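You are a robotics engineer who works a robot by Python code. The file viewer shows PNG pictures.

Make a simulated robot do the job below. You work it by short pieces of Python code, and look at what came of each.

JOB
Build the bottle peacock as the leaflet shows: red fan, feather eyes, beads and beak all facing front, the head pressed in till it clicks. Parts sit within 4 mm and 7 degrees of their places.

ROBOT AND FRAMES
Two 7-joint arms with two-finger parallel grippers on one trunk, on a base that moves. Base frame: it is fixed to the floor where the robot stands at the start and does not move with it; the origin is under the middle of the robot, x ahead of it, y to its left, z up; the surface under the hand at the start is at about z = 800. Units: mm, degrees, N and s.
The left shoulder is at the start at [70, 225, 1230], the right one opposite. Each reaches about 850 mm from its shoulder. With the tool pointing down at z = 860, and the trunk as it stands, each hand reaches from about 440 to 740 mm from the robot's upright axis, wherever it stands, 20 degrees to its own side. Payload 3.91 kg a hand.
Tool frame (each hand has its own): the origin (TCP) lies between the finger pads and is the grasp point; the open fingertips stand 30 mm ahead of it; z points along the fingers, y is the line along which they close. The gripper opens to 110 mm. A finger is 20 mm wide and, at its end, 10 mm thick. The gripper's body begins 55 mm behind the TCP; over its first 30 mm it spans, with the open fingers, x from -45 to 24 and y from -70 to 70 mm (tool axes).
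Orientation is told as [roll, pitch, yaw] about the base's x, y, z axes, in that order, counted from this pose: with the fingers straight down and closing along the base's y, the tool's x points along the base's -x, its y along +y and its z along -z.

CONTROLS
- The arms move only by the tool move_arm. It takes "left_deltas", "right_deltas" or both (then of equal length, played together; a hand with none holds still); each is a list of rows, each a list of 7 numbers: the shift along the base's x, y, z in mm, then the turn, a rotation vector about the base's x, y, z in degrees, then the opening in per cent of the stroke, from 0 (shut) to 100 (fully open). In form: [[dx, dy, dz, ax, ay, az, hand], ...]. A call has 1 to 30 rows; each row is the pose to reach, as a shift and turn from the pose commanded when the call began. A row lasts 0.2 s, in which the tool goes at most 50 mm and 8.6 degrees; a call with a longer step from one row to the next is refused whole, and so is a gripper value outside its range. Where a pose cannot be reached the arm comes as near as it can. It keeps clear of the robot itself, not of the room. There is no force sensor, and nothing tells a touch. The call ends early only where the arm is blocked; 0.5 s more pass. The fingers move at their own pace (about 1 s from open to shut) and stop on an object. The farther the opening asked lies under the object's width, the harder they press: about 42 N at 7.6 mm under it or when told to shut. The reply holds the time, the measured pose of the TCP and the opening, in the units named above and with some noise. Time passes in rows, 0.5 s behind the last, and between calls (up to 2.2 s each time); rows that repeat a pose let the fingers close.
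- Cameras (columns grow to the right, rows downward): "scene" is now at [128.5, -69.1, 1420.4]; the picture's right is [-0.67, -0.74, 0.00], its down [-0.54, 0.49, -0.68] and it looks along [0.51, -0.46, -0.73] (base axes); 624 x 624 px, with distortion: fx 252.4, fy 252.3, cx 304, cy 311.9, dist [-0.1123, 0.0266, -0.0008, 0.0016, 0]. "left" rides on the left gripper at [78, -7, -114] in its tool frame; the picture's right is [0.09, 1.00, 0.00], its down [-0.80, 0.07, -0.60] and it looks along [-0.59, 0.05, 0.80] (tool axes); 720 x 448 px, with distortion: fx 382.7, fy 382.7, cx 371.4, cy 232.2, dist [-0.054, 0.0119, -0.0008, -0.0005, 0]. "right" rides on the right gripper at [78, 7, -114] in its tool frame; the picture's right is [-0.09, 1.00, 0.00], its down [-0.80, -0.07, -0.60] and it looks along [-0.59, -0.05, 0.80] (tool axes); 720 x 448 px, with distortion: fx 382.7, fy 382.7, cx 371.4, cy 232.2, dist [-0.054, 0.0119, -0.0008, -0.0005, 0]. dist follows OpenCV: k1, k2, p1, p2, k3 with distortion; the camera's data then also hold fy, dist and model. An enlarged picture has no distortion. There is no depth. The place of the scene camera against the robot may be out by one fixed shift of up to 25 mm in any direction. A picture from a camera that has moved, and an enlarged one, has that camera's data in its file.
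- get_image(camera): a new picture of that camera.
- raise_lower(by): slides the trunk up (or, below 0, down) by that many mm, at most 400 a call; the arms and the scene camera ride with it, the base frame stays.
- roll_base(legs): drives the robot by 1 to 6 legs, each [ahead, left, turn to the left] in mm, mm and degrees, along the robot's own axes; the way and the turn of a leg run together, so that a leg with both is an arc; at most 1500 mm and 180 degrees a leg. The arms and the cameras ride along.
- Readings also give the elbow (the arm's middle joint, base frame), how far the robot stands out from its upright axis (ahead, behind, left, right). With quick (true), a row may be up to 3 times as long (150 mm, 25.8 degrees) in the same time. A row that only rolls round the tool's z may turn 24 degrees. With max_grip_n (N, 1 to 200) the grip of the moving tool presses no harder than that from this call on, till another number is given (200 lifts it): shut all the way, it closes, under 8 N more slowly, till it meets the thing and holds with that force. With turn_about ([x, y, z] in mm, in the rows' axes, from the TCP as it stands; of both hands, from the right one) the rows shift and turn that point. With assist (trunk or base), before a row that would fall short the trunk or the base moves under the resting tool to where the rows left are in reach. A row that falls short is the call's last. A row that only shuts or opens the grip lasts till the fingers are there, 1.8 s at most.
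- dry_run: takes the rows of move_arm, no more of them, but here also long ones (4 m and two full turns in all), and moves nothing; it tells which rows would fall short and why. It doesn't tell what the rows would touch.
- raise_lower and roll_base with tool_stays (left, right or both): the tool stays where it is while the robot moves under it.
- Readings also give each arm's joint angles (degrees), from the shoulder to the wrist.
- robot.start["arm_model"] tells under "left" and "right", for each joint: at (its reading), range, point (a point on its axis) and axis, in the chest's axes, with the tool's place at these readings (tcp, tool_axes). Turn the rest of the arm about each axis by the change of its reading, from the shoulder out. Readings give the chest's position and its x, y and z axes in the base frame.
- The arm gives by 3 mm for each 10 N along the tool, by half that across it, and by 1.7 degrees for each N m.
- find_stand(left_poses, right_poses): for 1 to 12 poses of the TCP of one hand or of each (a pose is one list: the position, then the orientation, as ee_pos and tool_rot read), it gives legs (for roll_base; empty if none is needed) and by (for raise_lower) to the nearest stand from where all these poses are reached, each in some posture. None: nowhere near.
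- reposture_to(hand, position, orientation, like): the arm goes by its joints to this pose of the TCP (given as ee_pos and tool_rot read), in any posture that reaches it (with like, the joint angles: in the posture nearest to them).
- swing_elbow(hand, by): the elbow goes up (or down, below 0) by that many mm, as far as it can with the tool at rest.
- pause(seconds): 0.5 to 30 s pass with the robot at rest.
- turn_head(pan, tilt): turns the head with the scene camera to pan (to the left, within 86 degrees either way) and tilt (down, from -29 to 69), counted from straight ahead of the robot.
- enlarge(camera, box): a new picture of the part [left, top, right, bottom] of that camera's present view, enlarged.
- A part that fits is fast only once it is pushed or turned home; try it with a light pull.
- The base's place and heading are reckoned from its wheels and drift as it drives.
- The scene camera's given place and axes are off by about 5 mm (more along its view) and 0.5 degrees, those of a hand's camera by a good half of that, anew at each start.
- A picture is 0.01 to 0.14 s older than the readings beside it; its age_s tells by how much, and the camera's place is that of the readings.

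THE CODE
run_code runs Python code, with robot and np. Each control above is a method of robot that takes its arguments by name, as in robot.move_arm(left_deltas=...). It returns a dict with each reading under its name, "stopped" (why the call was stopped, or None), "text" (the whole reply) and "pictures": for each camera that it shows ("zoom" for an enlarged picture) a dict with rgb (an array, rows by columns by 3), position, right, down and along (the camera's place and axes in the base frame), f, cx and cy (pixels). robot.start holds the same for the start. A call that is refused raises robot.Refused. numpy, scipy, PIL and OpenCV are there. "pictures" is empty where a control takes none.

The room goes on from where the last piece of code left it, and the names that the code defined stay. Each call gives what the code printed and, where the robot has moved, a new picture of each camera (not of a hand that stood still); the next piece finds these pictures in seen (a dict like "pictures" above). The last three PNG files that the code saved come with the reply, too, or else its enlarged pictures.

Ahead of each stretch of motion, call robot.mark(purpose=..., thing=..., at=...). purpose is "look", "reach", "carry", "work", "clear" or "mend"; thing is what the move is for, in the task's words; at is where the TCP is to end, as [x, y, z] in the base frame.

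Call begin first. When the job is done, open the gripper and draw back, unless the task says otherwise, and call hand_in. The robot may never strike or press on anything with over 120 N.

Request:
begin()

```text
The code runs in /workdir/runs/start0.
time: 0.0
left_ee_pos: [373.0, -52.2, 1124.3]
left_tool_rot: [0.1, 0.1, 0.0]
left_finger_gap: 110.2
left_joint angles: [129.4, 6.2, -99.4, 102.7, -75.8, 36.9, -172.1]
left_elbow: [304.0, 239.8, 1419.1]
right_ee_pos: [347.4, -375.6, 1161.2]
right_tool_rot: [0.1, 0.1, 0.0]
right_finger_gap: 110.1
right_joint angles: [8.8, 128.0, 9.1, 121.0, -83.9, 41.5, 123.5]
right_elbow: [61.8, -459.9, 1420.2]
trunk travel left (down, up): [-725.0, 215.0]
robot x, y, heading: [-1.3, -0.7, 0.2]
stands out: [418.0, 265.0, 295.0, 543.0]
chest position: [3.6, -2.0, 1229.7]
chest axes: [[1.0, 0.0, -0.003], [0.0, 1.0, 0.0018], [0.003, -0.0018, 1.0]]
head pan, tilt: [-41.9, 46.6]
at 0 s; pictures: scene, right, left
```

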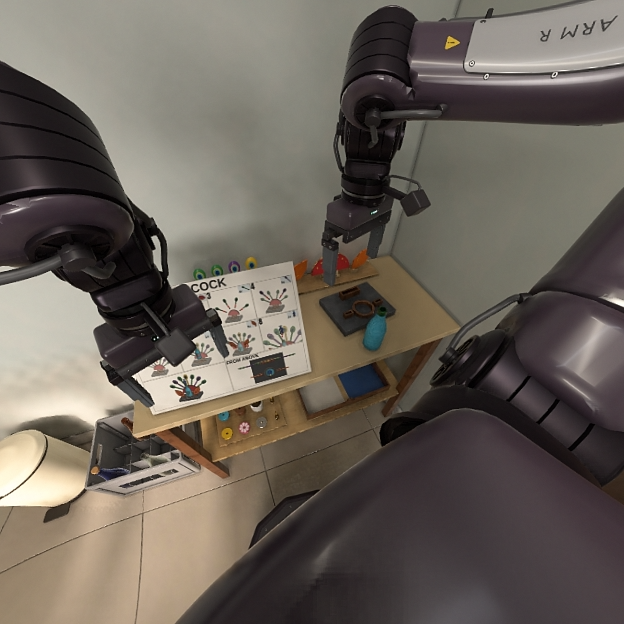

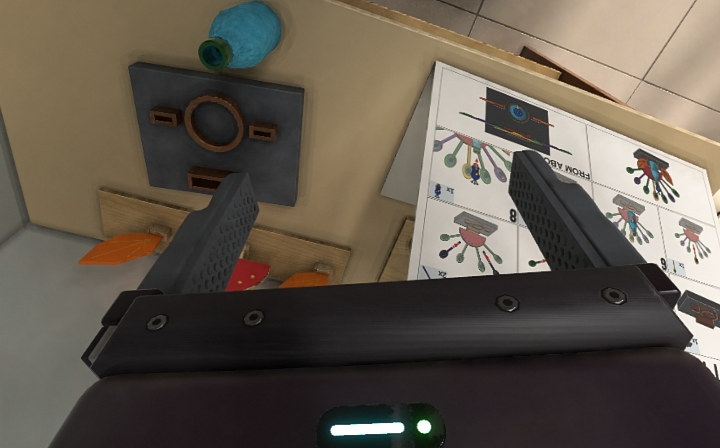

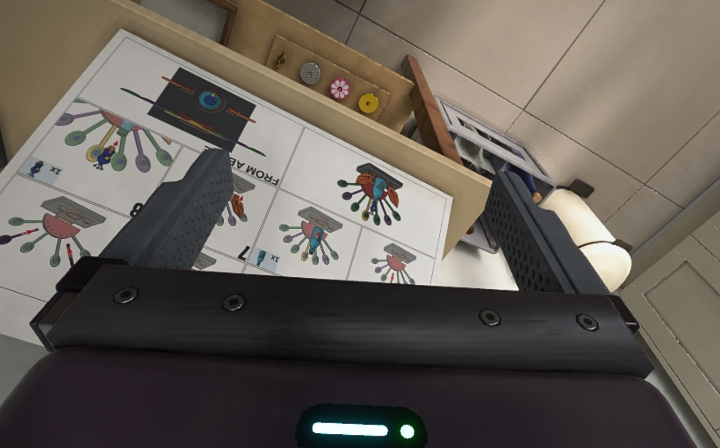

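```python
import numpy as np, cv2
from PIL import Image
print(robot.start.keys())
for k,v in robot.start.items():
    if k not in('pictures','text'): print(k,v)
for c,p in robot.start['pictures'].items():
    print(c,{k:v for k,v in p.items() if k!='rgb'})
r=robot.enlarge(camera='scene',box=[140,250,320,430])
r=robot.enlarge(camera='scene',box=[280,230,420,370])
r=robot.enlarge(camera='scene',box=[200,350,400,470])
```

```text
dict_keys(['stopped', 'text', 'time', 'left_ee_pos', 'left_tool_rot', 'left_finger_gap', 'left_joint angles', 'left_elbow', 'right_ee_pos', 'right_tool_rot', 'right_finger_gap', 'right_joint angles', 'right_elbow', 'trunk travel left (down, up)', 'robot x, y, heading', 'stands out', 'chest position', 'chest axes', 'head pan, tilt', 'pictures', 'arm_model'])
stopped None
time 0.0
left_ee_pos [373.0, -52.2, 1124.3]
left_tool_rot [0.1, 0.1, 0.0]
left_finger_gap 110.2
left_joint angles [129.4, 6.2, -99.4, 102.7, -75.8, 36.9, -172.1]
left_elbow [304.0, 239.8, 1419.1]
right_ee_pos [347.4, -375.6, 1161.2]
right_tool_rot [0.1, 0.1, 0.0]
right_finger_gap 110.1
right_joint angles [8.8, 128.0, 9.1, 121.0, -83.9, 41.5, 123.5]
right_elbow [61.8, -459.9, 1420.2]
trunk travel left (down, up) [-725.0, 215.0]
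robot x, y, heading [-1.3, -0.7, 0.2]
stands out [418.0, 265.0, 295.0, 543.0]
chest position [3.6, -2.0, 1229.7]
chest axes [[1.0, 0.0, -0.003], [0.0, 1.0, 0.0018], [0.003, -0.0018, 1.0]]
head pan, tilt [-41.9, 46.6]
arm_model {'left': {'at': [129.39, 6.23, -99.39, 102.71, -75.78, 36.94, -172.05], 'range': [[-66.0, 170.0], [-23.0, 147.0], [-147.0, 147.0], [2.0, 144.0], [-84.0, 84.0], [-115.0, 115.0], [-172.0, 172.0]], 'point': [[66.3, 157.3, 0.1], [66.3, 227.3, 0.0], [135.2, 237.1, 56.9], [299.9, 240.5, 188.8], [319.4, -41.2, 145.7], [364.4, -47.6, 86.0], [364.7, -47.8, 31.0]], 'axis': [[0.0, -1.0, 0.0018], [-0.637, 0.0014, 0.7709], [-0.7663, -0.1097, -0.633], [0.6148, 0.1607, -0.7721], [-0.7886, 0.1088, -0.6053], [0.1382, 0.9904, -0.002], [-0.0051, 0.0027, 1.0]], 'slides': [False, False, False, False, False, False, False], 'tcp': [365.3, -48.1, -104.0], 'tool_axes': [[-1.0, 0.0, -0.0051], [0.0, 1.0, -0.0027], [0.0051, -0.0027, -1.0]]}, 'right': {'at': [8.85, 127.98, 9.12, 121.04, -83.92, 41.45, 123.49], 'range': [[-66.0, 170.0], [-23.0, 147.0], [-147.0, 147.0], [2.0, 144.0], [-84.0, 84.0], [-115.0, 115.0], [-172.0, 172.0]], 'point': [[66.3, -152.7, 0.7], [66.3, -222.7, 0.8], [57.6, -293.6, 55.6], [56.4, -456.9, 189.1], [312.1, -329.8, 180.8], [339.8, -371.3, 124.8], [340.1, -371.4, 69.8]], 'axis': [[0.0, -1.0, 0.0018], [-0.9876, -0.0003, -0.1568], [-0.0965, -0.7871, 0.6092], [-0.2785, 0.609, 0.7427], [0.4101, -0.6238, 0.6653], [0.8341, 0.5517, 0.0032], [0.0051, -0.002, -1.0]], 'slides': [False, False, False, False, False, False, False], 'tcp': [340.8, -371.7, -65.2], 'tool_axes': [[-1.0, 0.0002, -0.0051], [0.0002, 1.0, -0.002], [0.0051, -0.002, -1.0]]}}
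scene {'position': array([ 128.5,  -69.1, 1420.4]), 'right': array([-6.680e-01, -7.441e-01,  7.000e-04]), 'down': array([-0.5427,  0.4866, -0.6846]), 'along': array([ 0.5091, -0.4577, -0.729 ]), 'f': 252.4, 'cx': 304.0, 'cy': 311.9, 'fy': 252.3, 'dist': array([-0.1123,  0.0266, -0.0008,  0.0016,  0.    ]), 'model': 'radial', 'age_s': 0.064}
right {'position': array([ 270.2, -368.8, 1275.5]), 'right': array([0.0881, 0.9961, 0.0016]), 'down': array([ 0.8023, -0.0719,  0.5925]), 'along': array([ 0.5904, -0.0508, -0.8055]), 'f': 382.7, 'cx': 371.4, 'cy': 232.2, 'fy': 382.7, 'dist': array([-0.054 ,  0.0119, -0.0008, -0.0005,  0.    ]), 'model': 'radial', 'age_s': 0.078}
left {'position': array([ 293.5,  -58.5, 1237.4]), 'right': array([-0.0883,  0.9961,  0.0011]), 'down': array([0.8011, 0.0703, 0.5945]), 'along': array([ 0.5921,  0.0535, -0.8041]), 'f': 382.7, 'cx': 371.4, 'cy': 232.2, 'fy': 382.7, 'dist': array([-0.054 ,  0.0119, -0.0008, -0.0005,  0.    ]), 'model': 'radial', 'age_s': 0.069}
at 0 s; pictures: 002_zoom.png, 003_zoom.png, 004_zoom.png
```

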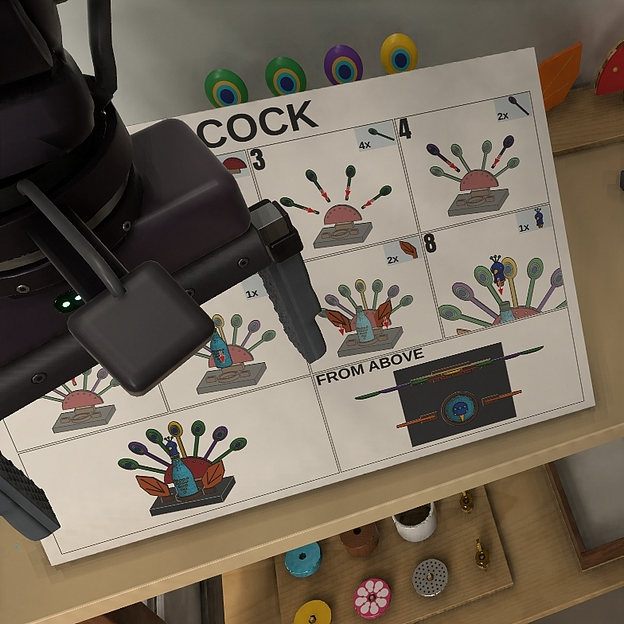

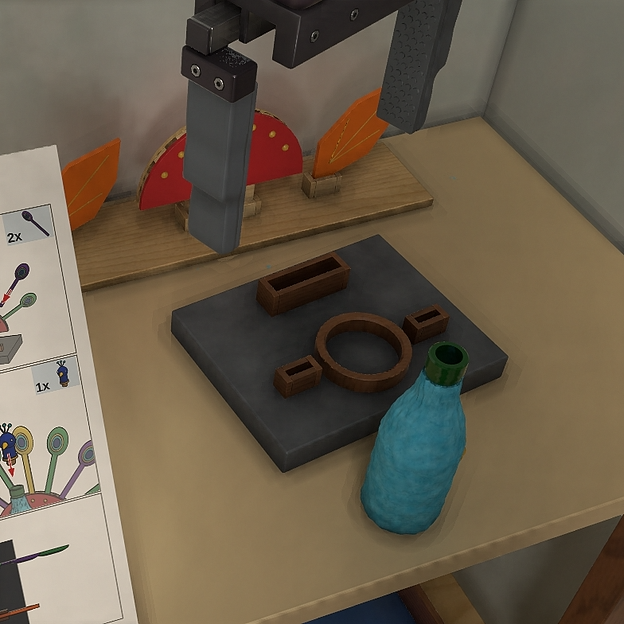

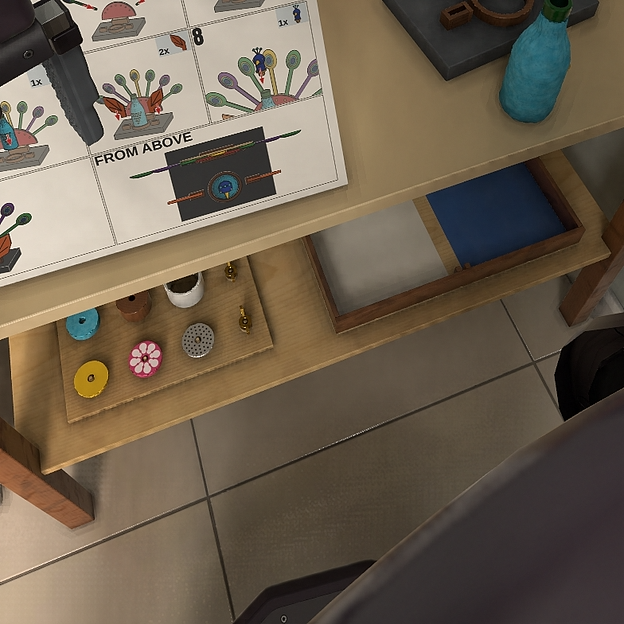

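```python
r=robot.enlarge(camera='scene',box=[215,270,305,360])
r=robot.enlarge(camera='scene',box=[140,330,230,420])
r=robot.enlarge(camera='scene',box=[225,315,315,405])
```

```text
at 0 s; pictures: 005_zoom.png, 006_zoom.png, 007_zoom.png
```

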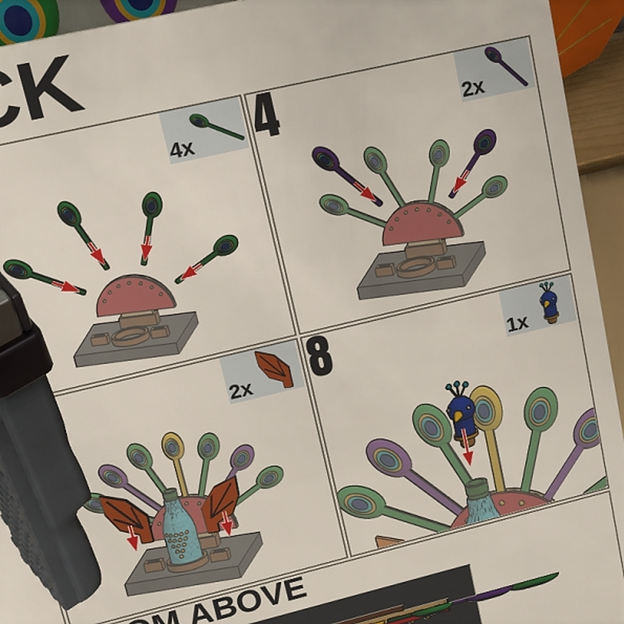

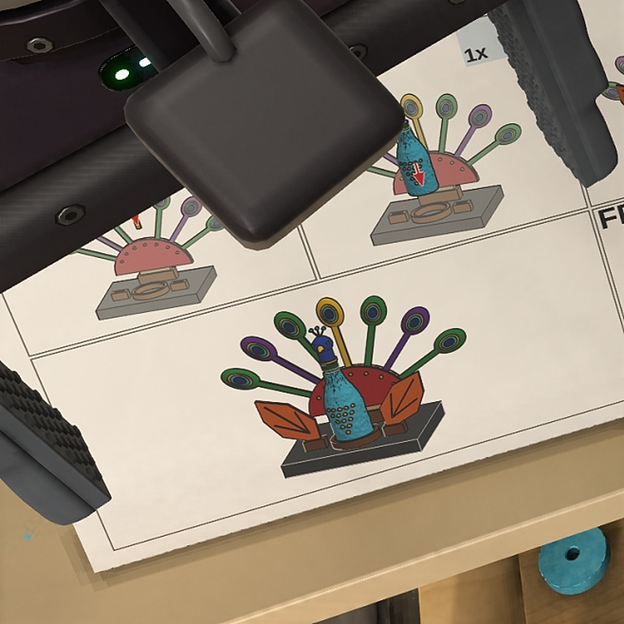

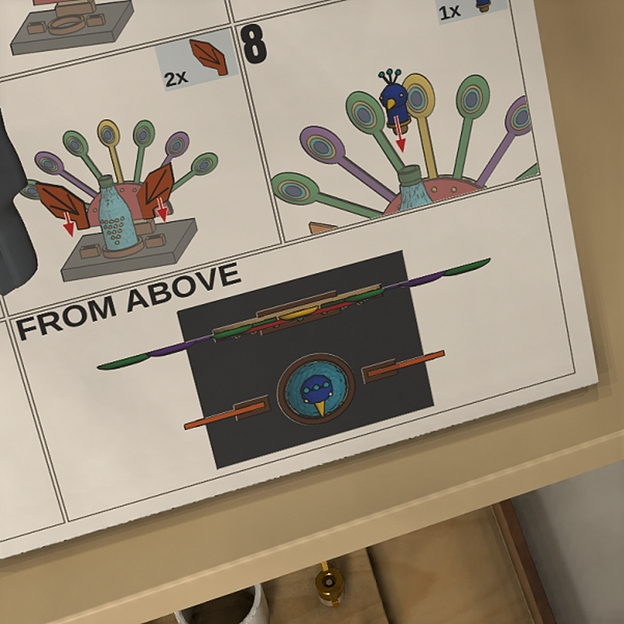

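```python
r=robot.enlarge(camera='left',box=[0,30,280,300])
r=robot.enlarge(camera='left',box=[230,130,460,300])
r=robot.enlarge(camera='right',box=[410,50,720,350])
```

```text
at 0 s; pictures: 008_zoom.png, 009_zoom.png, 010_zoom.png
```

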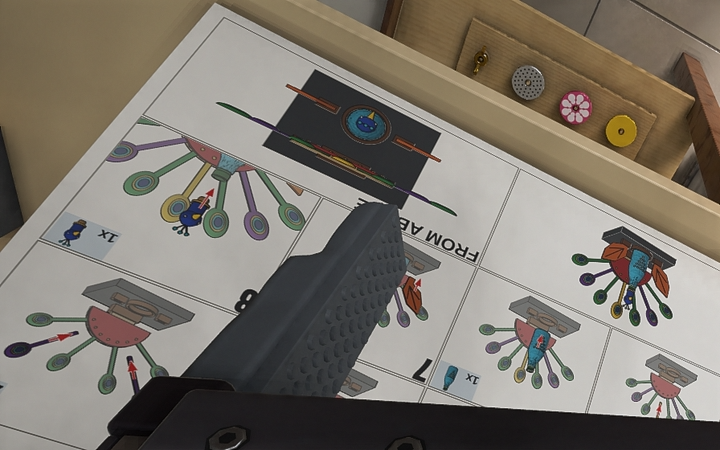

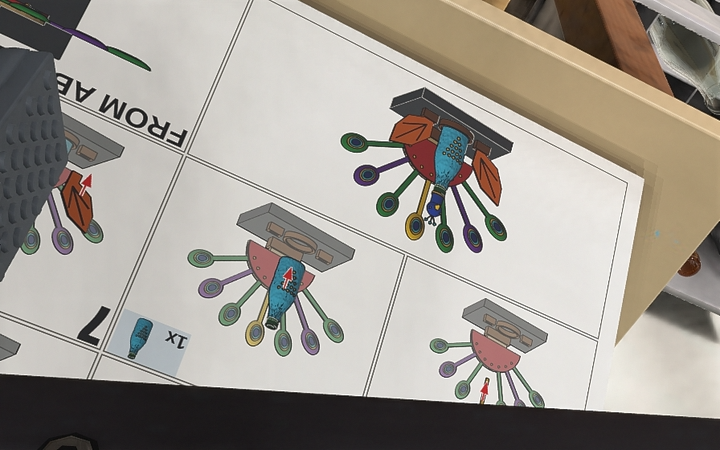

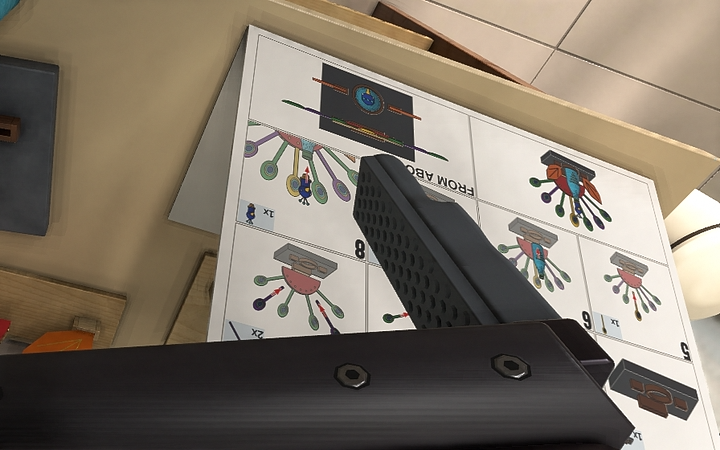

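```python
from scipy.spatial.transform import Rotation as Rot
import os, pickle
np.set_printoptions(precision=2,suppress=True,linewidth=160)
def Kmat(p): return np.array([[p['f'],0,p['cx']],[0,p.get('fy',p['f']),p['cy']],[0,0,1.]])
def Rc(p):
    M=np.array([p['right'],p['down'],p['along']],float).T
    u,s,vt=np.linalg.svd(M); return u@vt
def ray(p,uv):
    d=p.get('dist',None)
    d=np.zeros(5) if d is None else np.array(d,float)
    n=cv2.undistortPointsIter(np.array([[uv]],float),Kmat(p),d,None,None,(cv2.TERM_CRITERIA_COUNT|cv2.TERM_CRITERIA_EPS,100,1e-9))[0,0]
    v=Rc(p)@np.array([n[0],n[1],1.]); return np.array(p['position'],float),v/np.linalg.norm(v)
def onz(p,uv,z):
    o,v=ray(p,uv); return o+v*(z-o[2])/v[2]
def onplane(p,uv,pt,n):
    o,v=ray(p,uv); n=np.array(n,float); return o+v*((np.array(pt)-o)@n)/(v@n)
def proj(p,X):
    X=np.atleast_2d(np.array(X,float)); Xc=(X-np.array(p['position']))@Rc(p)
    d=p.get('dist',None); d=np.zeros(5) if d is None else np.array(d,float)
    uv,_=cv2.projectPoints(Xc,np.zeros(3),np.zeros(3),Kmat(p),d); return uv[:,0,:]
def tri(*obs):
    A=np.zeros((3,3));b=np.zeros(3);rs=[]
    for p,uv in obs:
        o,v=ray(p,uv);M=np.eye(3)-np.outer(v,v);A+=M;b+=M@o;rs.append((o,v))
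    X=np.linalg.solve(A,b)
    return X,np.array([np.linalg.norm(np.cross(X-o,v)) for o,v in rs])
S0=robot.start['pictures']
def Z(cam,box):
    return robot.enlarge(camera=cam,box=[int(b) for b in box])['pictures']['zoom']
zs=Z('scene',[280,230,420,370]); print({k:v for k,v in zs.items() if k!='rgb'})
zr=Z('right',[70,0,370,300]); print({k:v for k,v in zr.items() if k!='rgb'}, zr['rgb'].shape)
zf=Z('scene',[180,235,280,335])
```

```text
{'position': array([ 128.5,  -69.1, 1420.4]), 'right': array([-0.67, -0.74,  0.  ]), 'down': array([-0.54,  0.49, -0.68]), 'along': array([ 0.51, -0.46, -0.73]), 'f': 1089.5, 'cx': 106.0, 'cy': 365.5, 'age_s': 0.064}
{'position': array([ 270.2, -368.8, 1275.5]), 'right': array([0.09, 1.  , 0.  ]), 'down': array([ 0.8 , -0.07,  0.59]), 'along': array([ 0.59, -0.05, -0.81]), 'f': 551.3, 'cx': 567.9, 'cy': 348.7, 'age_s': 0.078} (450, 720, 3)
at 0 s; pictures: 011_zoom.png, 012_zoom.png, 013_zoom.png
```

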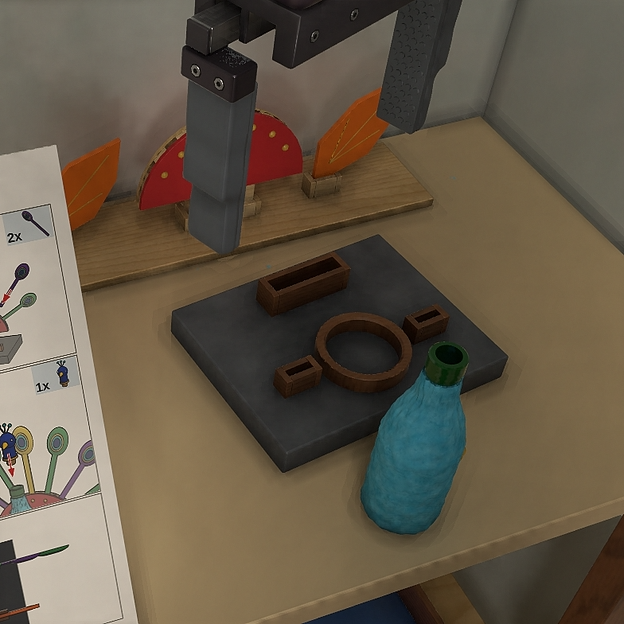

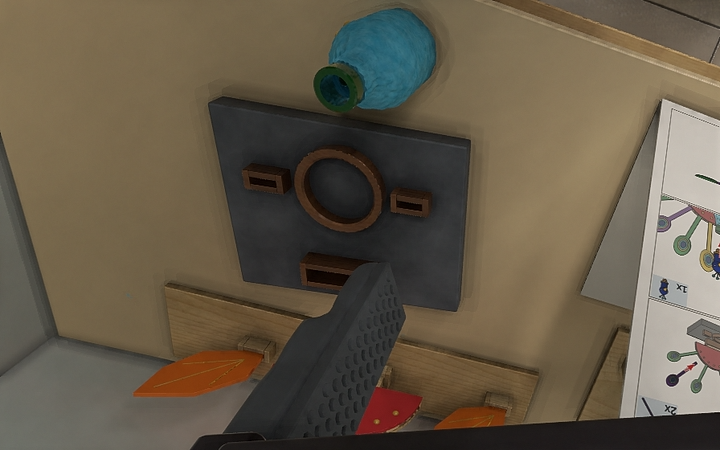

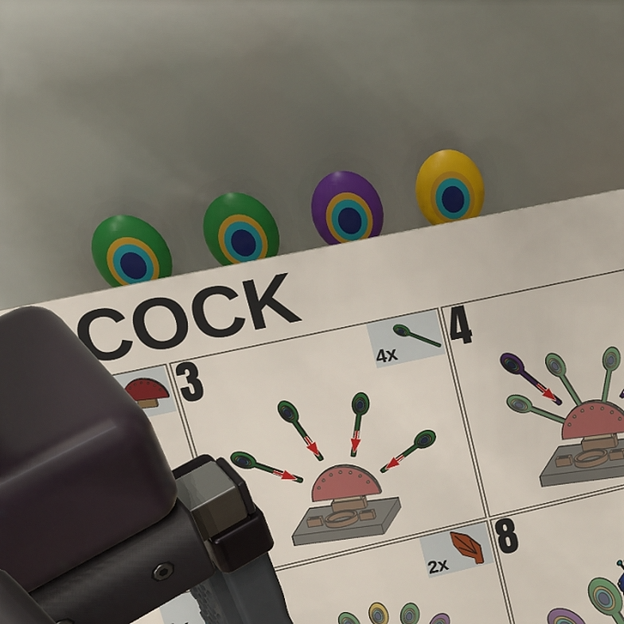

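```python
for n,a,b in [('BL',(172,311),(458,311)),('BR',(380,235),(243,281)),('FR',(508,355),(209,103)),('FL',(286,455),(471,147)),
 ('bottle top',(449,355),(335,88)),('ring',(364,346),(338,191)),('wl',(299,368),(410,206)),('wr',(427,316),(263,182)),('tableBR',(485,117),(57,336)),('rackFR',(433,200),(165,287)),('leafcorner',None,None)]:
    if a: print(n,*tri((zs,a),(zr,b)))
sc=S0['scene']
for n,uv in [('tableFL',(134,434)),('tableFR',(461,327)),('tableBR',(391,255)),('leafFR',(312,372)),('leafFL',(152,414))]:
    print(n,onz(sc,uv,800))
print(tri((sc,(312,372)),(S0['right'],(436,61)),(S0['left'],(121,29))))
print(tri((sc,(152,414)),(S0['right'],(706,167)),(S0['left'],(453,197))))
```

```text
BL [ 518.87 -485.48  871.41] [1.2 1.2]
BR [ 460.92 -642.96  892.49] [0.89 0.89]
FR [ 331.33 -616.04  882.2 ] [3.89 3.89]
FL [ 380.02 -449.02  868.06] [2.34 2.34]
bottle top [ 313.82 -486.53  986.37] [2.9 2.9]
ring [ 397.6  -546.06  888.25] [1.29 1.29]
wl [ 413.01 -496.95  889.14] [1.14 1.14]
wr [ 382.72 -591.66  898.14] [2.13 2.13]
tableBR [ 476.93 -783.85  925.59] [2.3 2.3]
rackFR [ 460.98 -708.36  891.21] [1.24 1.24]
tableFL [534.5  125.53 800.  ]
tableFR [ 162.5  -800.28  800.  ]
tableBR [ 561.97 -970.    800.  ]
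leafFR [ 376.93 -322.4   800.  ]
leafFL [554.73  70.06 800.  ]
(array([ 371.14, -306.86,  820.35]), array([7.4 , 3.03, 4.95]))
(array([536.05,  65.73, 822.31]), array([2.94, 1.87, 1.85]))
at 0 s; pictures: none, as the robot has not moved
```

```python
zl1=Z('left',[40,10,280,160]); zl2=Z('left',[230,130,470,280])
zr1=Z('right',[410,40,720,234])
zs1=Z('scene',[140,255,320,435])
print(tri((S0['right'],(436,61)),(S0['left'],(121,29))))
print(tri((S0['right'],(706,167)),(S0['left'],(453,197))))
def save(p,name,pts=None,scale=1,grid=False):
    im=p['rgb'].copy()
    if scale!=1: im=cv2.resize(im,None,fx=scale,fy=scale,interpolation=cv2.INTER_CUBIC)
    if pts is not None:
        for u,v in np.atleast_2d(pts):
            cv2.drawMarker(im,(int(round((u+.5)*scale-.5)),int(round((v+.5)*scale-.5))),(255,0,255),cv2.MARKER_CROSS,9,1)
    Image.fromarray(im).save(name)
save(zl1,'a.png');save(zl2,'b.png');save(zr1,'c.png')
```

```text
(array([ 373.33, -303.8 ,  816.27]), array([0.62, 0.62]))
(array([537.04,  68.48, 817.86]), array([0.37, 0.37]))
at 0 s; pictures: a.png, b.png, c.png
```

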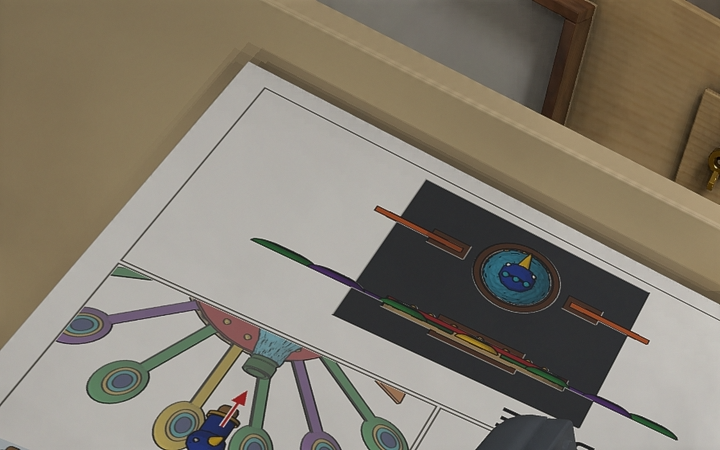

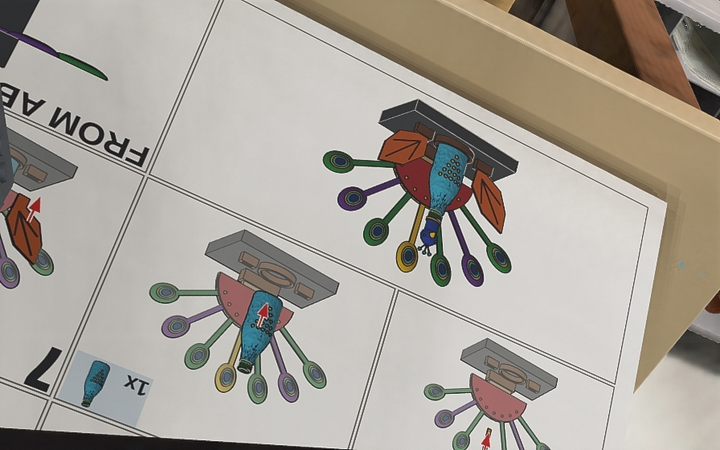

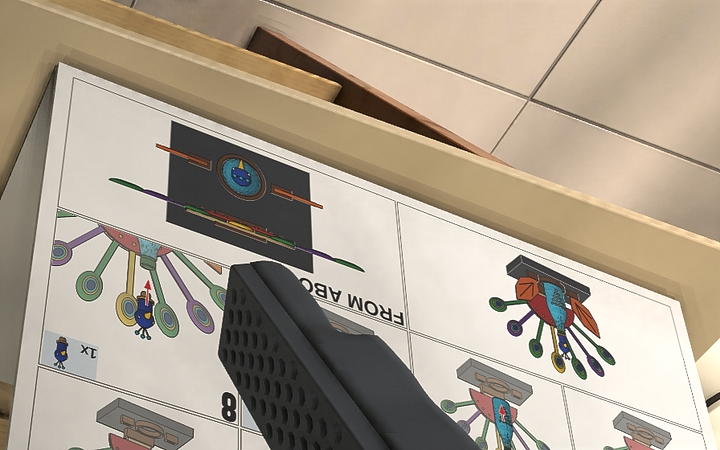

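```python
zs2=Z('scene',[225,315,325,415]); zs3=Z('scene',[135,340,235,440]); zs4=Z('scene',[300,190,410,300])
save(zs2,'a.png',scale=1.5);save(zs3,'b.png',scale=1.5);save(zs4,'c.png',scale=1.5)
```

```text
at 0 s; pictures: a.png, b.png, c.png
```

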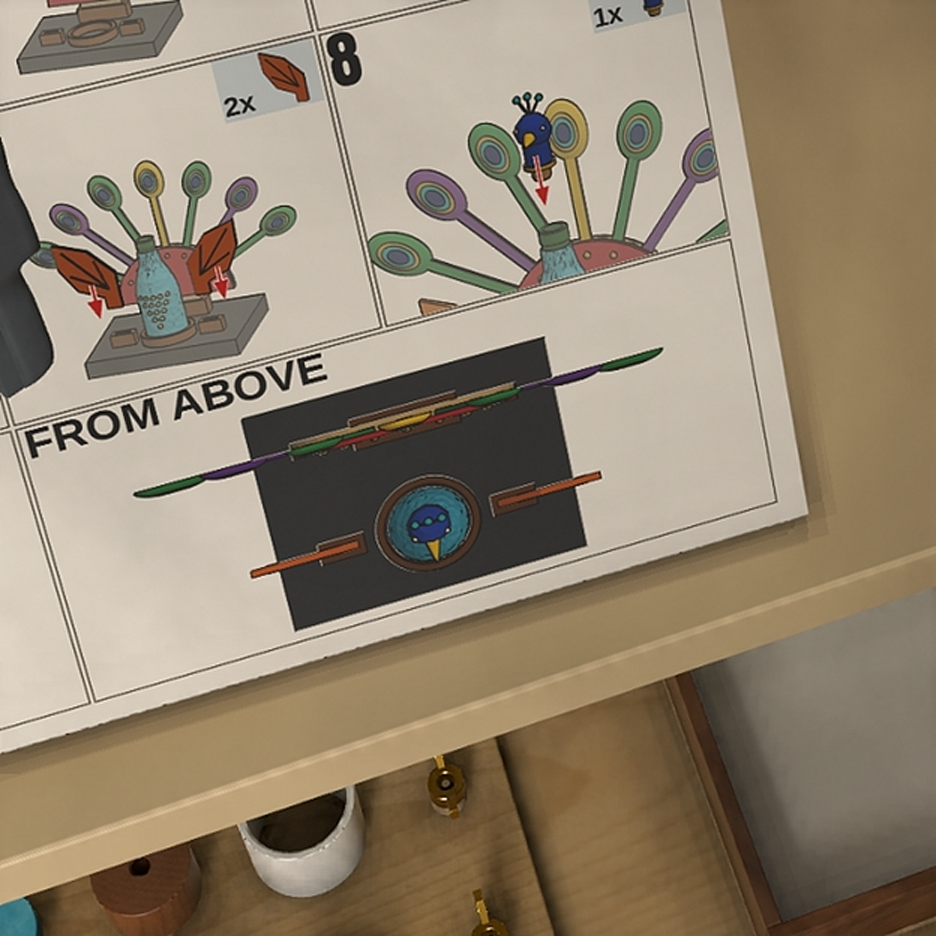

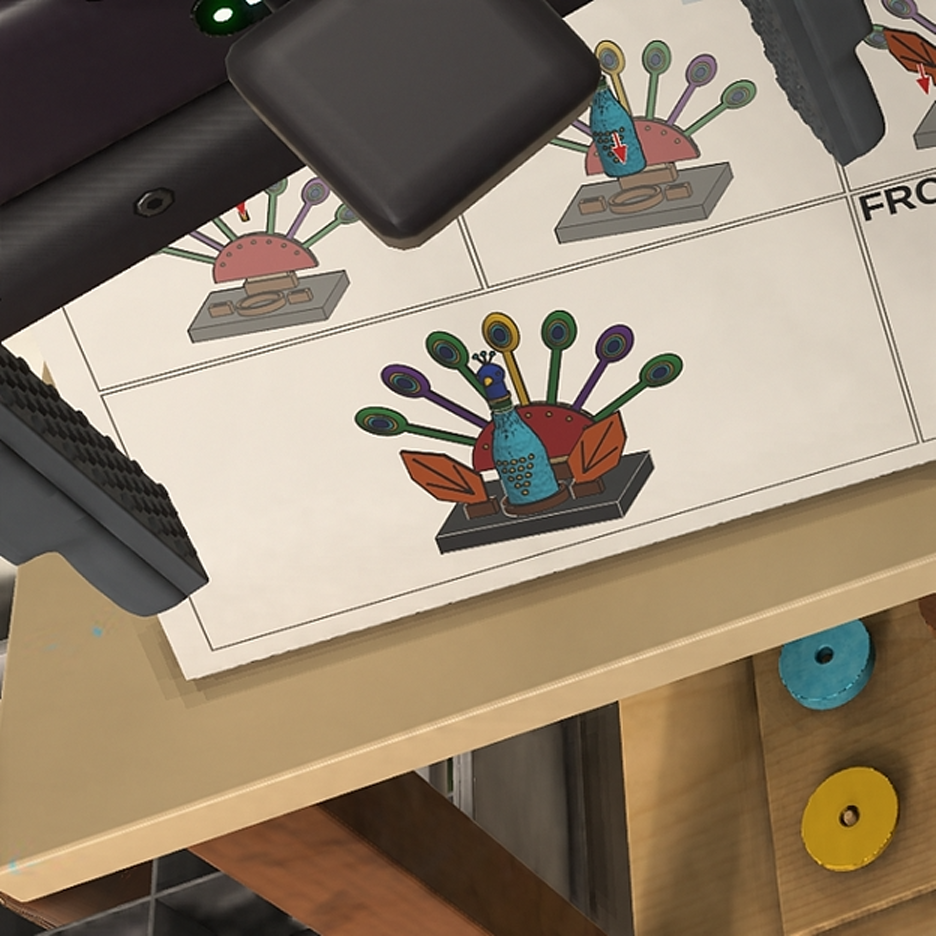

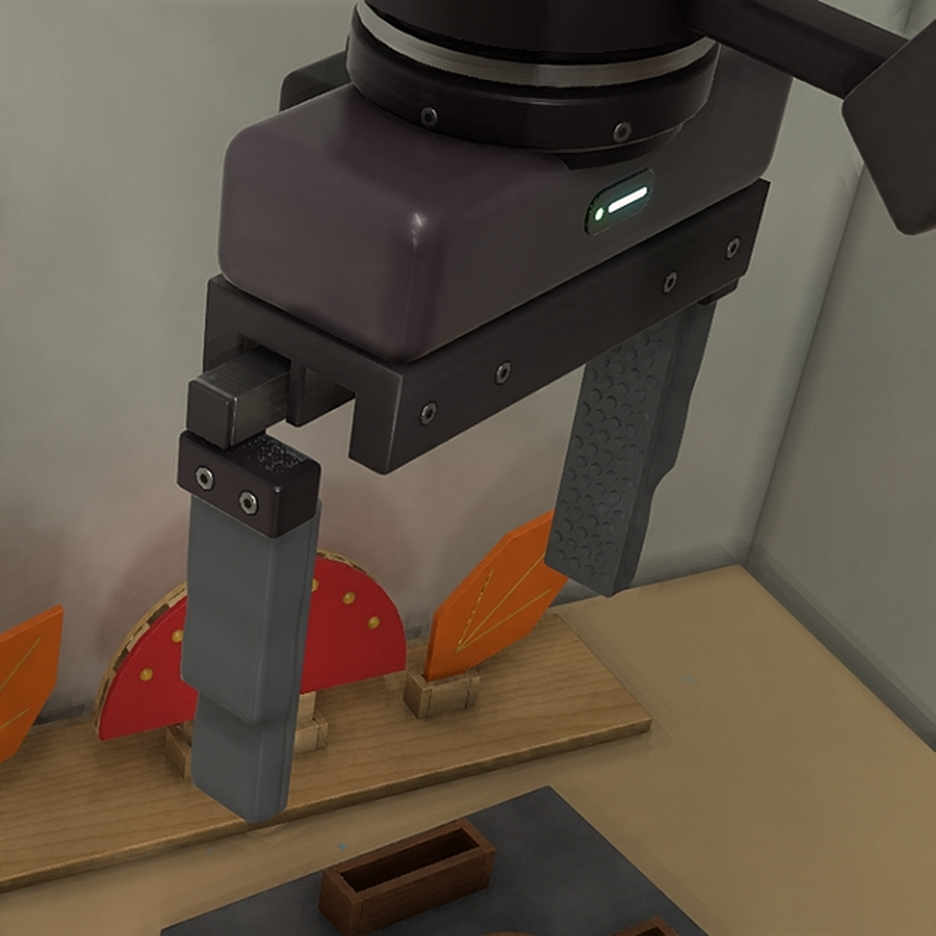

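```python
from scipy.optimize import least_squares
def u(uv,s): return ((uv[0]+.5)/s-.5,(uv[1]+.5)/s-.5)
C=[((zs2,u((808,514),1.5)),(zl1,(249,62)),(zr1,(58,62))),
((zs2,u((776,501),1.5)),(zl1,(265,88)),(zr1,(73,78))),
((zs2,u((587,545),1.5)),(zl1,(426,180)),(zr1,(171,121))),
((zs2,u((296,630),1.5)),(zl1,(649,293)),(zr1,(310,173))),
((zs2,u((544,337),1.5)),(zl1,(333,315)),(zr1,(166,221))),
((zs3,u((187,680),1.5)),(zl2,(667,203)),(zr1,(678,302))),
((zs3,u((212,650),1.5)),(zl2,(647,207)),(zr1,(667,307)))]
P=[]
for s,l,r in C:
    X,e=tri(l,r);print(X,e, proj(s[0],X)-s[1]);P.append((s[0],s[1],X))
P.append((zs4,u((546,560),1.5),np.array([357.4,-430.6,1131.2])))
P.append((zs4,u((611,597),1.5),np.array([337.4,-430.6,1131.2])))
P.append((zs3,u((208,578),1.5),np.array([363.0,2.8,1094.3])))
def adj(p,x):
    q=dict(p);R=Rot.from_rotvec(np.radians(x[3:6])).as_matrix()
    q['position']=np.array(p['position'])+x[:3]
    for k in('right','down','along'): q[k]=R@np.array(p[k])
    return q
def res(x):
    o=[]
    for p,uv,X in P:
        oo,v=ray(adj(p,x),uv); o+=list(np.cross(X-oo,v))
    return np.r_[o,x[:3]/15,x[3:]/0.5]
s=least_squares(res,np.zeros(6));print(s.x,res(s.x))
SX=s.x
zsa=adj(zs,SX)
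for n,a,b in [('BL',(172,311),(458,311)),('BR',(380,235),(243,281)),('FR',(508,355),(209,103)),('FL',(286,455),(471,147)),
 ('bottle top',(449,355),(335,88)),('ring',(364,346),(338,191)),('wl',(299,368),(410,206)),('wr',(427,316),(263,182)),('tableBR',(485,117),(57,336)),('rackFR',(433,200),(165,287))]:
    print(n,*tri((zsa,a),(zr,b)))
```

```text
[ 372.86 -304.09  815.67] [0.55 0.55] [[-19.31  16.62]]
[ 379.51 -297.33  822.14] [0.71 0.71] [[-19.39  16.96]]
[ 404.21 -246.84  825.57] [0.73 0.73] [[-19.03  15.48]]
[ 437.67 -170.55  826.84] [0.77 0.77] [[-17.99  13.88]]
[ 434.54 -260.48  882.77] [0.59 0.59] [[-18.35  17.37]]
[539.67  68.58 817.77] [1.24 1.24] [[-9.66  5.  ]]
[539.79  59.13 822.3 ] [1.29 1.29] [[-8.31  5.59]]
[  2.06  12.02 -11.4   -0.13  -0.36  -0.64] [-0.15  0.35 -0.21 -0.29  0.29 -0.24 -0.16  0.35 -0.19 -0.13  0.11 -0.09 -0.2   0.33 -0.24  0.28 -0.35  0.12  0.64 -0.74  0.3  -0.13 -0.28  0.28  0.48 -0.38
  0.86 -0.46  0.65 -0.22  0.14  0.8  -0.76 -0.25 -0.72 -1.29]
BL [ 533.51 -492.96  845.68] [0.24 0.24]
BR [ 481.1  -672.53  851.2 ] [1.34 1.34]
FR [ 339.27 -638.11  844.84] [1.74 1.74]
FL [ 388.51 -454.06  840.75] [1.33 1.33]
bottle top [ 320.16 -497.16  957.85] [0.93 0.93]
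ring [ 409.53 -561.29  854.43] [0.57 0.57]
wl [ 424.55 -506.78  859.16] [0.77 0.77]
wr [ 395.07 -613.35  860.6 ] [1.09 1.09]
tableBR [ 513.9  -859.01  862.04] [3.19 3.19]
rackFR [ 485.09 -751.62  842.22] [1.58 1.58]
at 0 s; pictures: none, as the robot has not moved
```

```python
sc=adj(S0['scene'],SX)
for n,uv in [('tableFL',(135,434)),('tableFR',(461,327)),('tableBR',(391,255))]:
    print(n,onz(sc,uv,815))
print('BR',onz(zsa,(485,117),815),onz(zr,(57,336),815))
for z in (825,):
  print('rack1 FR',onz(zsa,(433,200),z),onz(zr,(165,287),z),'rack1 FL',onz(zr,(538,374),z),'rack1 BR',onz(zr,(172,350),z),'rack2 FR',onz(zr,(620,329),z))
print('leaf back corner',onz(zr,(581,293),815))
A=np.array([372.86,-304.09,815.67]);B=np.array([539.67,68.58,817.77]);Cc=np.array([434.54,-260.48,882.77])
n=np.cross(B-A,Cc-A);n/=np.linalg.norm(n);print(n)
print('leaf top right',onplane(sc,(292,262),A,n),onplane(zsa,(56,146),A,n))
zfa=adj(zf,SX)
for uv in [(132,260),(243,240),(349,218),(452,197)]:
    print([onz(zfa,uv,z) for z in (920,950,980)])
for z in (835,840):
  print(z,[onz(zr,uv,z) for uv in [(458,311),(243,281),(209,103),(471,147)]],[onz(zsa,uv,z) for uv in [(172,311),(380,235),(508,355),(286,455)]])
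```

```text
tableFL [524.88 122.22 815.  ]
tableFR [ 159.05 -760.88  815.  ]
tableBR [ 542.71 -932.25  815.  ]
BR [ 543.22 -928.19  815.  ] [ 545.3  -914.37  815.  ]
rack1 FR [ 494.19 -772.92  825.  ] [ 495.29 -766.53  825.  ] rack1 FL [ 630.41 -431.41  825.  ] rack1 BR [ 566.14 -797.51  825.  ] rack2 FR [ 580.88 -343.81  825.  ]
leaf back corner [ 542.34 -379.4   815.  ]
[ 0.79 -0.35 -0.5 ]
leaf top right [ 505.78 -363.07 1067.98] [ 505.83 -364.65 1069.17]
[array([ 814.64, -233.24,  920.  ]), array([ 772.67, -222.43,  950.  ]), array([ 730.71, -211.63,  980.  ])]
[array([ 790.53, -284.44,  920.  ]), array([ 750.04, -270.49,  950.  ]), array([ 709.55, -256.54,  980.  ])]
[array([ 769.07, -336.14,  920.  ]), array([ 729.9 , -319.02,  950.  ]), array([ 690.72, -301.9 ,  980.  ])]
[array([ 747.23, -387.84,  920.  ]), array([ 709.4 , -367.54,  950.  ]), array([ 671.57, -347.25,  980.  ])]
835 [array([ 539.77, -496.06,  835.  ]), array([ 490.61, -683.96,  835.  ]), array([ 342.39, -643.33,  835.  ]), array([ 391.4 , -454.79,  835.  ])] [array([ 541.43, -501.27,  835.  ]), array([ 489.8 , -690.44,  835.  ]), array([ 341.42, -649.27,  835.  ]), array([ 389.76, -458.33,  835.  ])]
840 [array([ 536.71, -494.61,  840.  ]), array([ 488.11, -680.38,  840.  ]), array([ 341.57, -640.22,  840.  ]), array([ 390.02, -453.82,  840.  ])] [array([ 537.85, -497.4 ,  840.  ]), array([ 486.67, -684.92,  840.  ]), array([ 339.59, -644.11,  840.  ]), array([ 387.5 , -454.83,  840.  ])]
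at 0 s; pictures: none, as the robot has not moved
```

```python
z4=adj(zs4,SX)
for n_,uv in [('rail near-left-bottom',(388,473)),('rail near-left-top',(405,372)),('rail near-right-top',(769,181)),('screw1',(428,412)),('screw4',(733,245)),('screw2',(502,372)),('screw3',(670,281))]:
    print(n_,onplane(z4,u(uv,1.5),[323.4,0,0],[1,0,0])-np.array([347.4,-375.6,1161.2]))
for z in (100,200,300):
    print(z,[onz(sc,uv,z)[:2] for uv in [(250,545),(262,518),(285,497),(320,491),(381,432)]])
a=Z('scene',[0,380,220,600]); b=Z('left',[480,130,720,448]); c=Z('scene',[340,300,520,480])
save(a,'a.png');save(b,'b.png');save(c,'c.png')
```

```text
rail near-left-bottom [-24.    58.47  55.48]
rail near-left-top [-24.    57.62  74.31]
rail near-right-top [-24.   -49.82  74.5 ]
screw1 [-24.    49.41  63.73]
screw4 [-24.   -42.17  64.22]
screw2 [-24.    28.99  63.73]
screw3 [-24.   -21.65  63.77]
100 [array([245.86, 136.75]), array([287.34,  44.12]), array([282.77, -79.22]), array([ 196.35, -208.73]), array([ 169.76, -616.15])]
200 [array([237.05, 121.95]), array([275.36,  36.39]), array([271.14, -77.53]), array([ 191.32, -197.14]), array([ 166.77, -573.44])]
300 [array([228.24, 107.14]), array([263.39,  28.66]), array([259.51, -75.84]), array([ 186.3 , -185.56]), array([ 163.77, -530.73])]
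at 0 s; pictures: a.png, b.png, c.png
```

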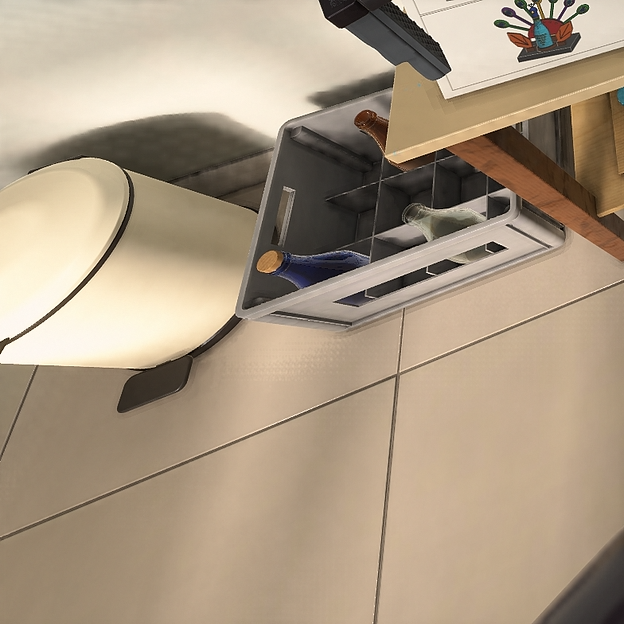

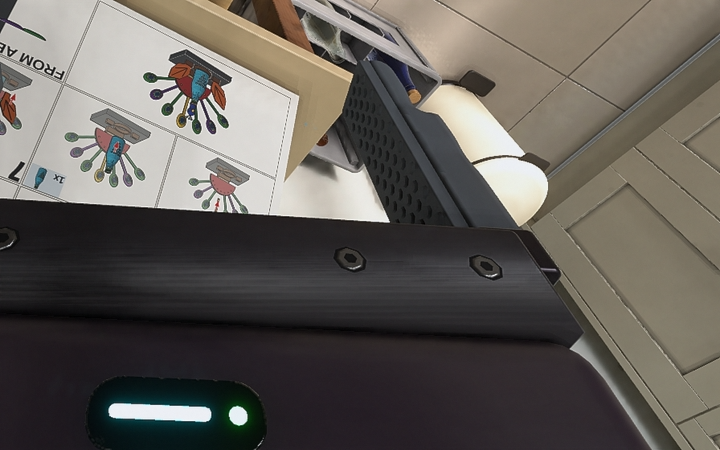

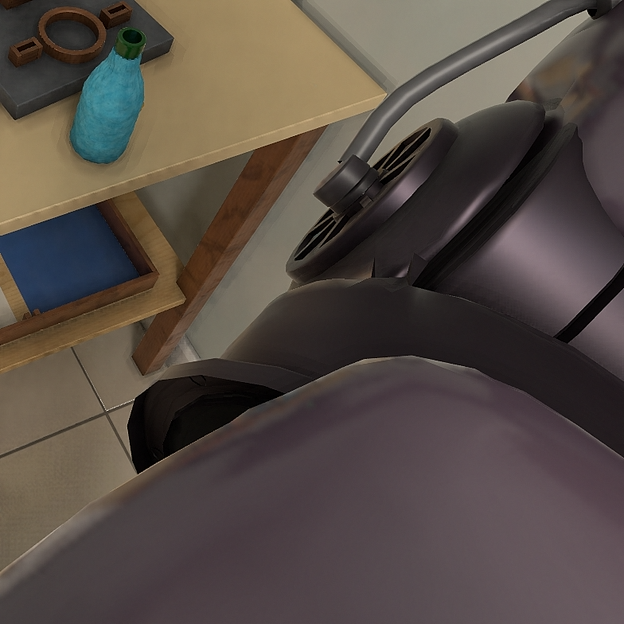

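```python
TH=np.radians(-22.5)
TIN=np.array([np.cos(TH),np.sin(TH),0]);TL=np.array([-np.sin(TH),np.cos(TH),0]);EZ=np.array([0,0,1.])
def dl(X): X=np.array(X,float); return np.stack([X@TIN,X@TL,X[...,2]],-1)
def W(d,l,z): return d*TIN+l*TL+z*EZ
aa=adj(a,SX);ca=adj(c,SX)
print('tile line',[dl(onz(aa,uv,0)) for uv in [(0,538),(397,374),(623,281)]])
print('tile line2',[dl(onz(aa,uv,0)) for uv in [(376,623),(397,374),(404,310)]])
print('side',[dl(onz(ca,uv,0)) for uv in [(145,375),(175,347),(189,362),(200,358)]])
a2=Z('scene',[50,410,120,480]);save(a2,'a.png')
c2=Z('scene',[370,380,430,440]);save(c2,'b.png')
AM=robot.start['arm_model']
class Arm:
    def __init__(s,m):
        s.q0=np.array(m['at']);s.rng=np.array(m['range']);s.p=np.array(m['point']);s.a=np.array(m['axis']);s.a/=np.linalg.norm(s.a,axis=1)[:,None]
        s.t=np.array(m['tcp']);M=np.array(m['tool_axes']).T;u_,_,vt=np.linalg.svd(M);s.R=u_@vt
    def fk(s,q):
        R=np.eye(3);t=np.zeros(3);pts=[];ax=[]
        for i in range(7):
            pts.append(R@s.p[i]+t);ax.append(R@s.a[i])
            k=s.a[i];th=np.radians(q[i]-s.q0[i]);K=np.array([[0,-k[2],k[1]],[k[2],0,-k[0]],[-k[1],k[0],0]])
            Ri=np.eye(3)+np.sin(th)*K+(1-np.cos(th))*K@K
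            t=t+R@(s.p[i]-Ri@s.p[i]);R=R@Ri
        return R@s.t+t,R@s.R,np.array(pts),np.array(ax)
    def ik(s,P,R,q,it=80,margin=3,null=0.0):
        q=np.array(q,float);lo=s.rng[:,0]+margin;hi=s.rng[:,1]-margin;q=np.clip(q,lo,hi)
        for _ in range(it):
            p,Rr,pts,ax=s.fk(q)
            e=np.r_[P-p,200*Rot.from_matrix(R@Rr.T).as_rotvec()]
            if np.linalg.norm(e)<0.05:break
            J=np.r_[np.cross(ax,p-pts).T,200*ax.T]
            free=np.ones(7,bool)
            for _2 in range(3):
                Jf=J*free;dq=np.degrees(Jf.T@np.linalg.solve(Jf@Jf.T+25*np.eye(6),e))
                bad=((q<=lo+1e-6)&(dq<0))|((q>=hi-1e-6)&(dq>0))
                if not bad.any():break
                free&=~bad
            m=np.abs(dq).max()
            if m>15:dq*=15/m
            q=np.clip(q+dq,lo,hi)
        return q,np.linalg.norm(e)
ARM={h:Arm(AM[h]) for h in('left','right')}
for h in ARM:
    p,R,pts,ax=ARM[h].fk(ARM[h].q0);print(h,p,np.linalg.norm(pts[3]-pts[1]),np.linalg.norm(pts[5]-pts[3]),np.linalg.norm(p-pts[5]))
    q=ARM[h].q0.copy();q[3]=2;p,R,pts,ax=ARM[h].fk(q);print(np.linalg.norm(pts[5]-pts[1]))
    p,R,pts,ax=ARM[h].fk(np.zeros(7));print(p,R,pts,ax)
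```

```text
tile line [array([ 446.13, 1244.5 ,    0.  ]), array([445.4 , 694.17,   0.  ]), array([444.32, 306.52,   0.  ])]
tile line2 [array([158.25, 689.97,   0.  ]), array([445.4 , 694.17,   0.  ]), array([539.09, 692.77,   0.  ])]
side [array([ 475.48, -608.38,    0.  ]), array([ 499.93, -688.22,    0.  ]), array([ 467.95, -696.13,    0.  ]), array([ 467.19, -719.2 ,    0.  ])]
left [ 365.3  -48.1 -104. ] 300.64703557494124 312.6174979107856 190.00278945320775
608.323919473002
[  68.85  225.91 -850.  ] [[-1.  0.  0.]
 [ 0.  1. -0.]
 [-0. -0. -1.]] [[  66.3   157.3     0.1 ]
 [  66.32  227.3    -0.04]
 [  66.59  227.08  -89.94]
 [  87.26  226.75 -299.95]
 [  68.2   226.26 -584.96]
 [  68.39  226.13 -659.99]
 [  68.53  226.08 -715.  ]] [[ 0. -1.  0.]
 [ 1.  0.  0.]
 [-0.  0.  1.]
 [ 0. -1.  0.]
 [ 1.  0.  0.]
 [ 0. -1.  0.]
 [-0.  0.  1.]]
right [ 340.8 -371.7  -65.2] 300.6734773803636 302.94786680219426 190.00305260705682
598.233296616843
[  68.78 -224.38 -849.18] [[-1. -0.  0.]
 [-0.  1. -0.]
 [-0. -0. -1.]] [[  66.3  -152.7     0.7 ]
 [  66.3  -222.7     0.8 ]
 [  66.54 -222.81  -89.23]
 [  87.13 -223.23 -299.15]
 [  67.95 -223.78 -584.17]
 [  68.19 -223.96 -659.18]
 [  68.35 -224.09 -714.18]] [[ 0. -1.  0.]
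 [-1. -0. -0.]
 [ 0. -0. -1.]
 [ 0. -1.  0.]
 [-1. -0. -0.]
 [ 0. -1.  0.]
 [ 0. -0. -1.]]
at 0 s; pictures: a.png, b.png
```

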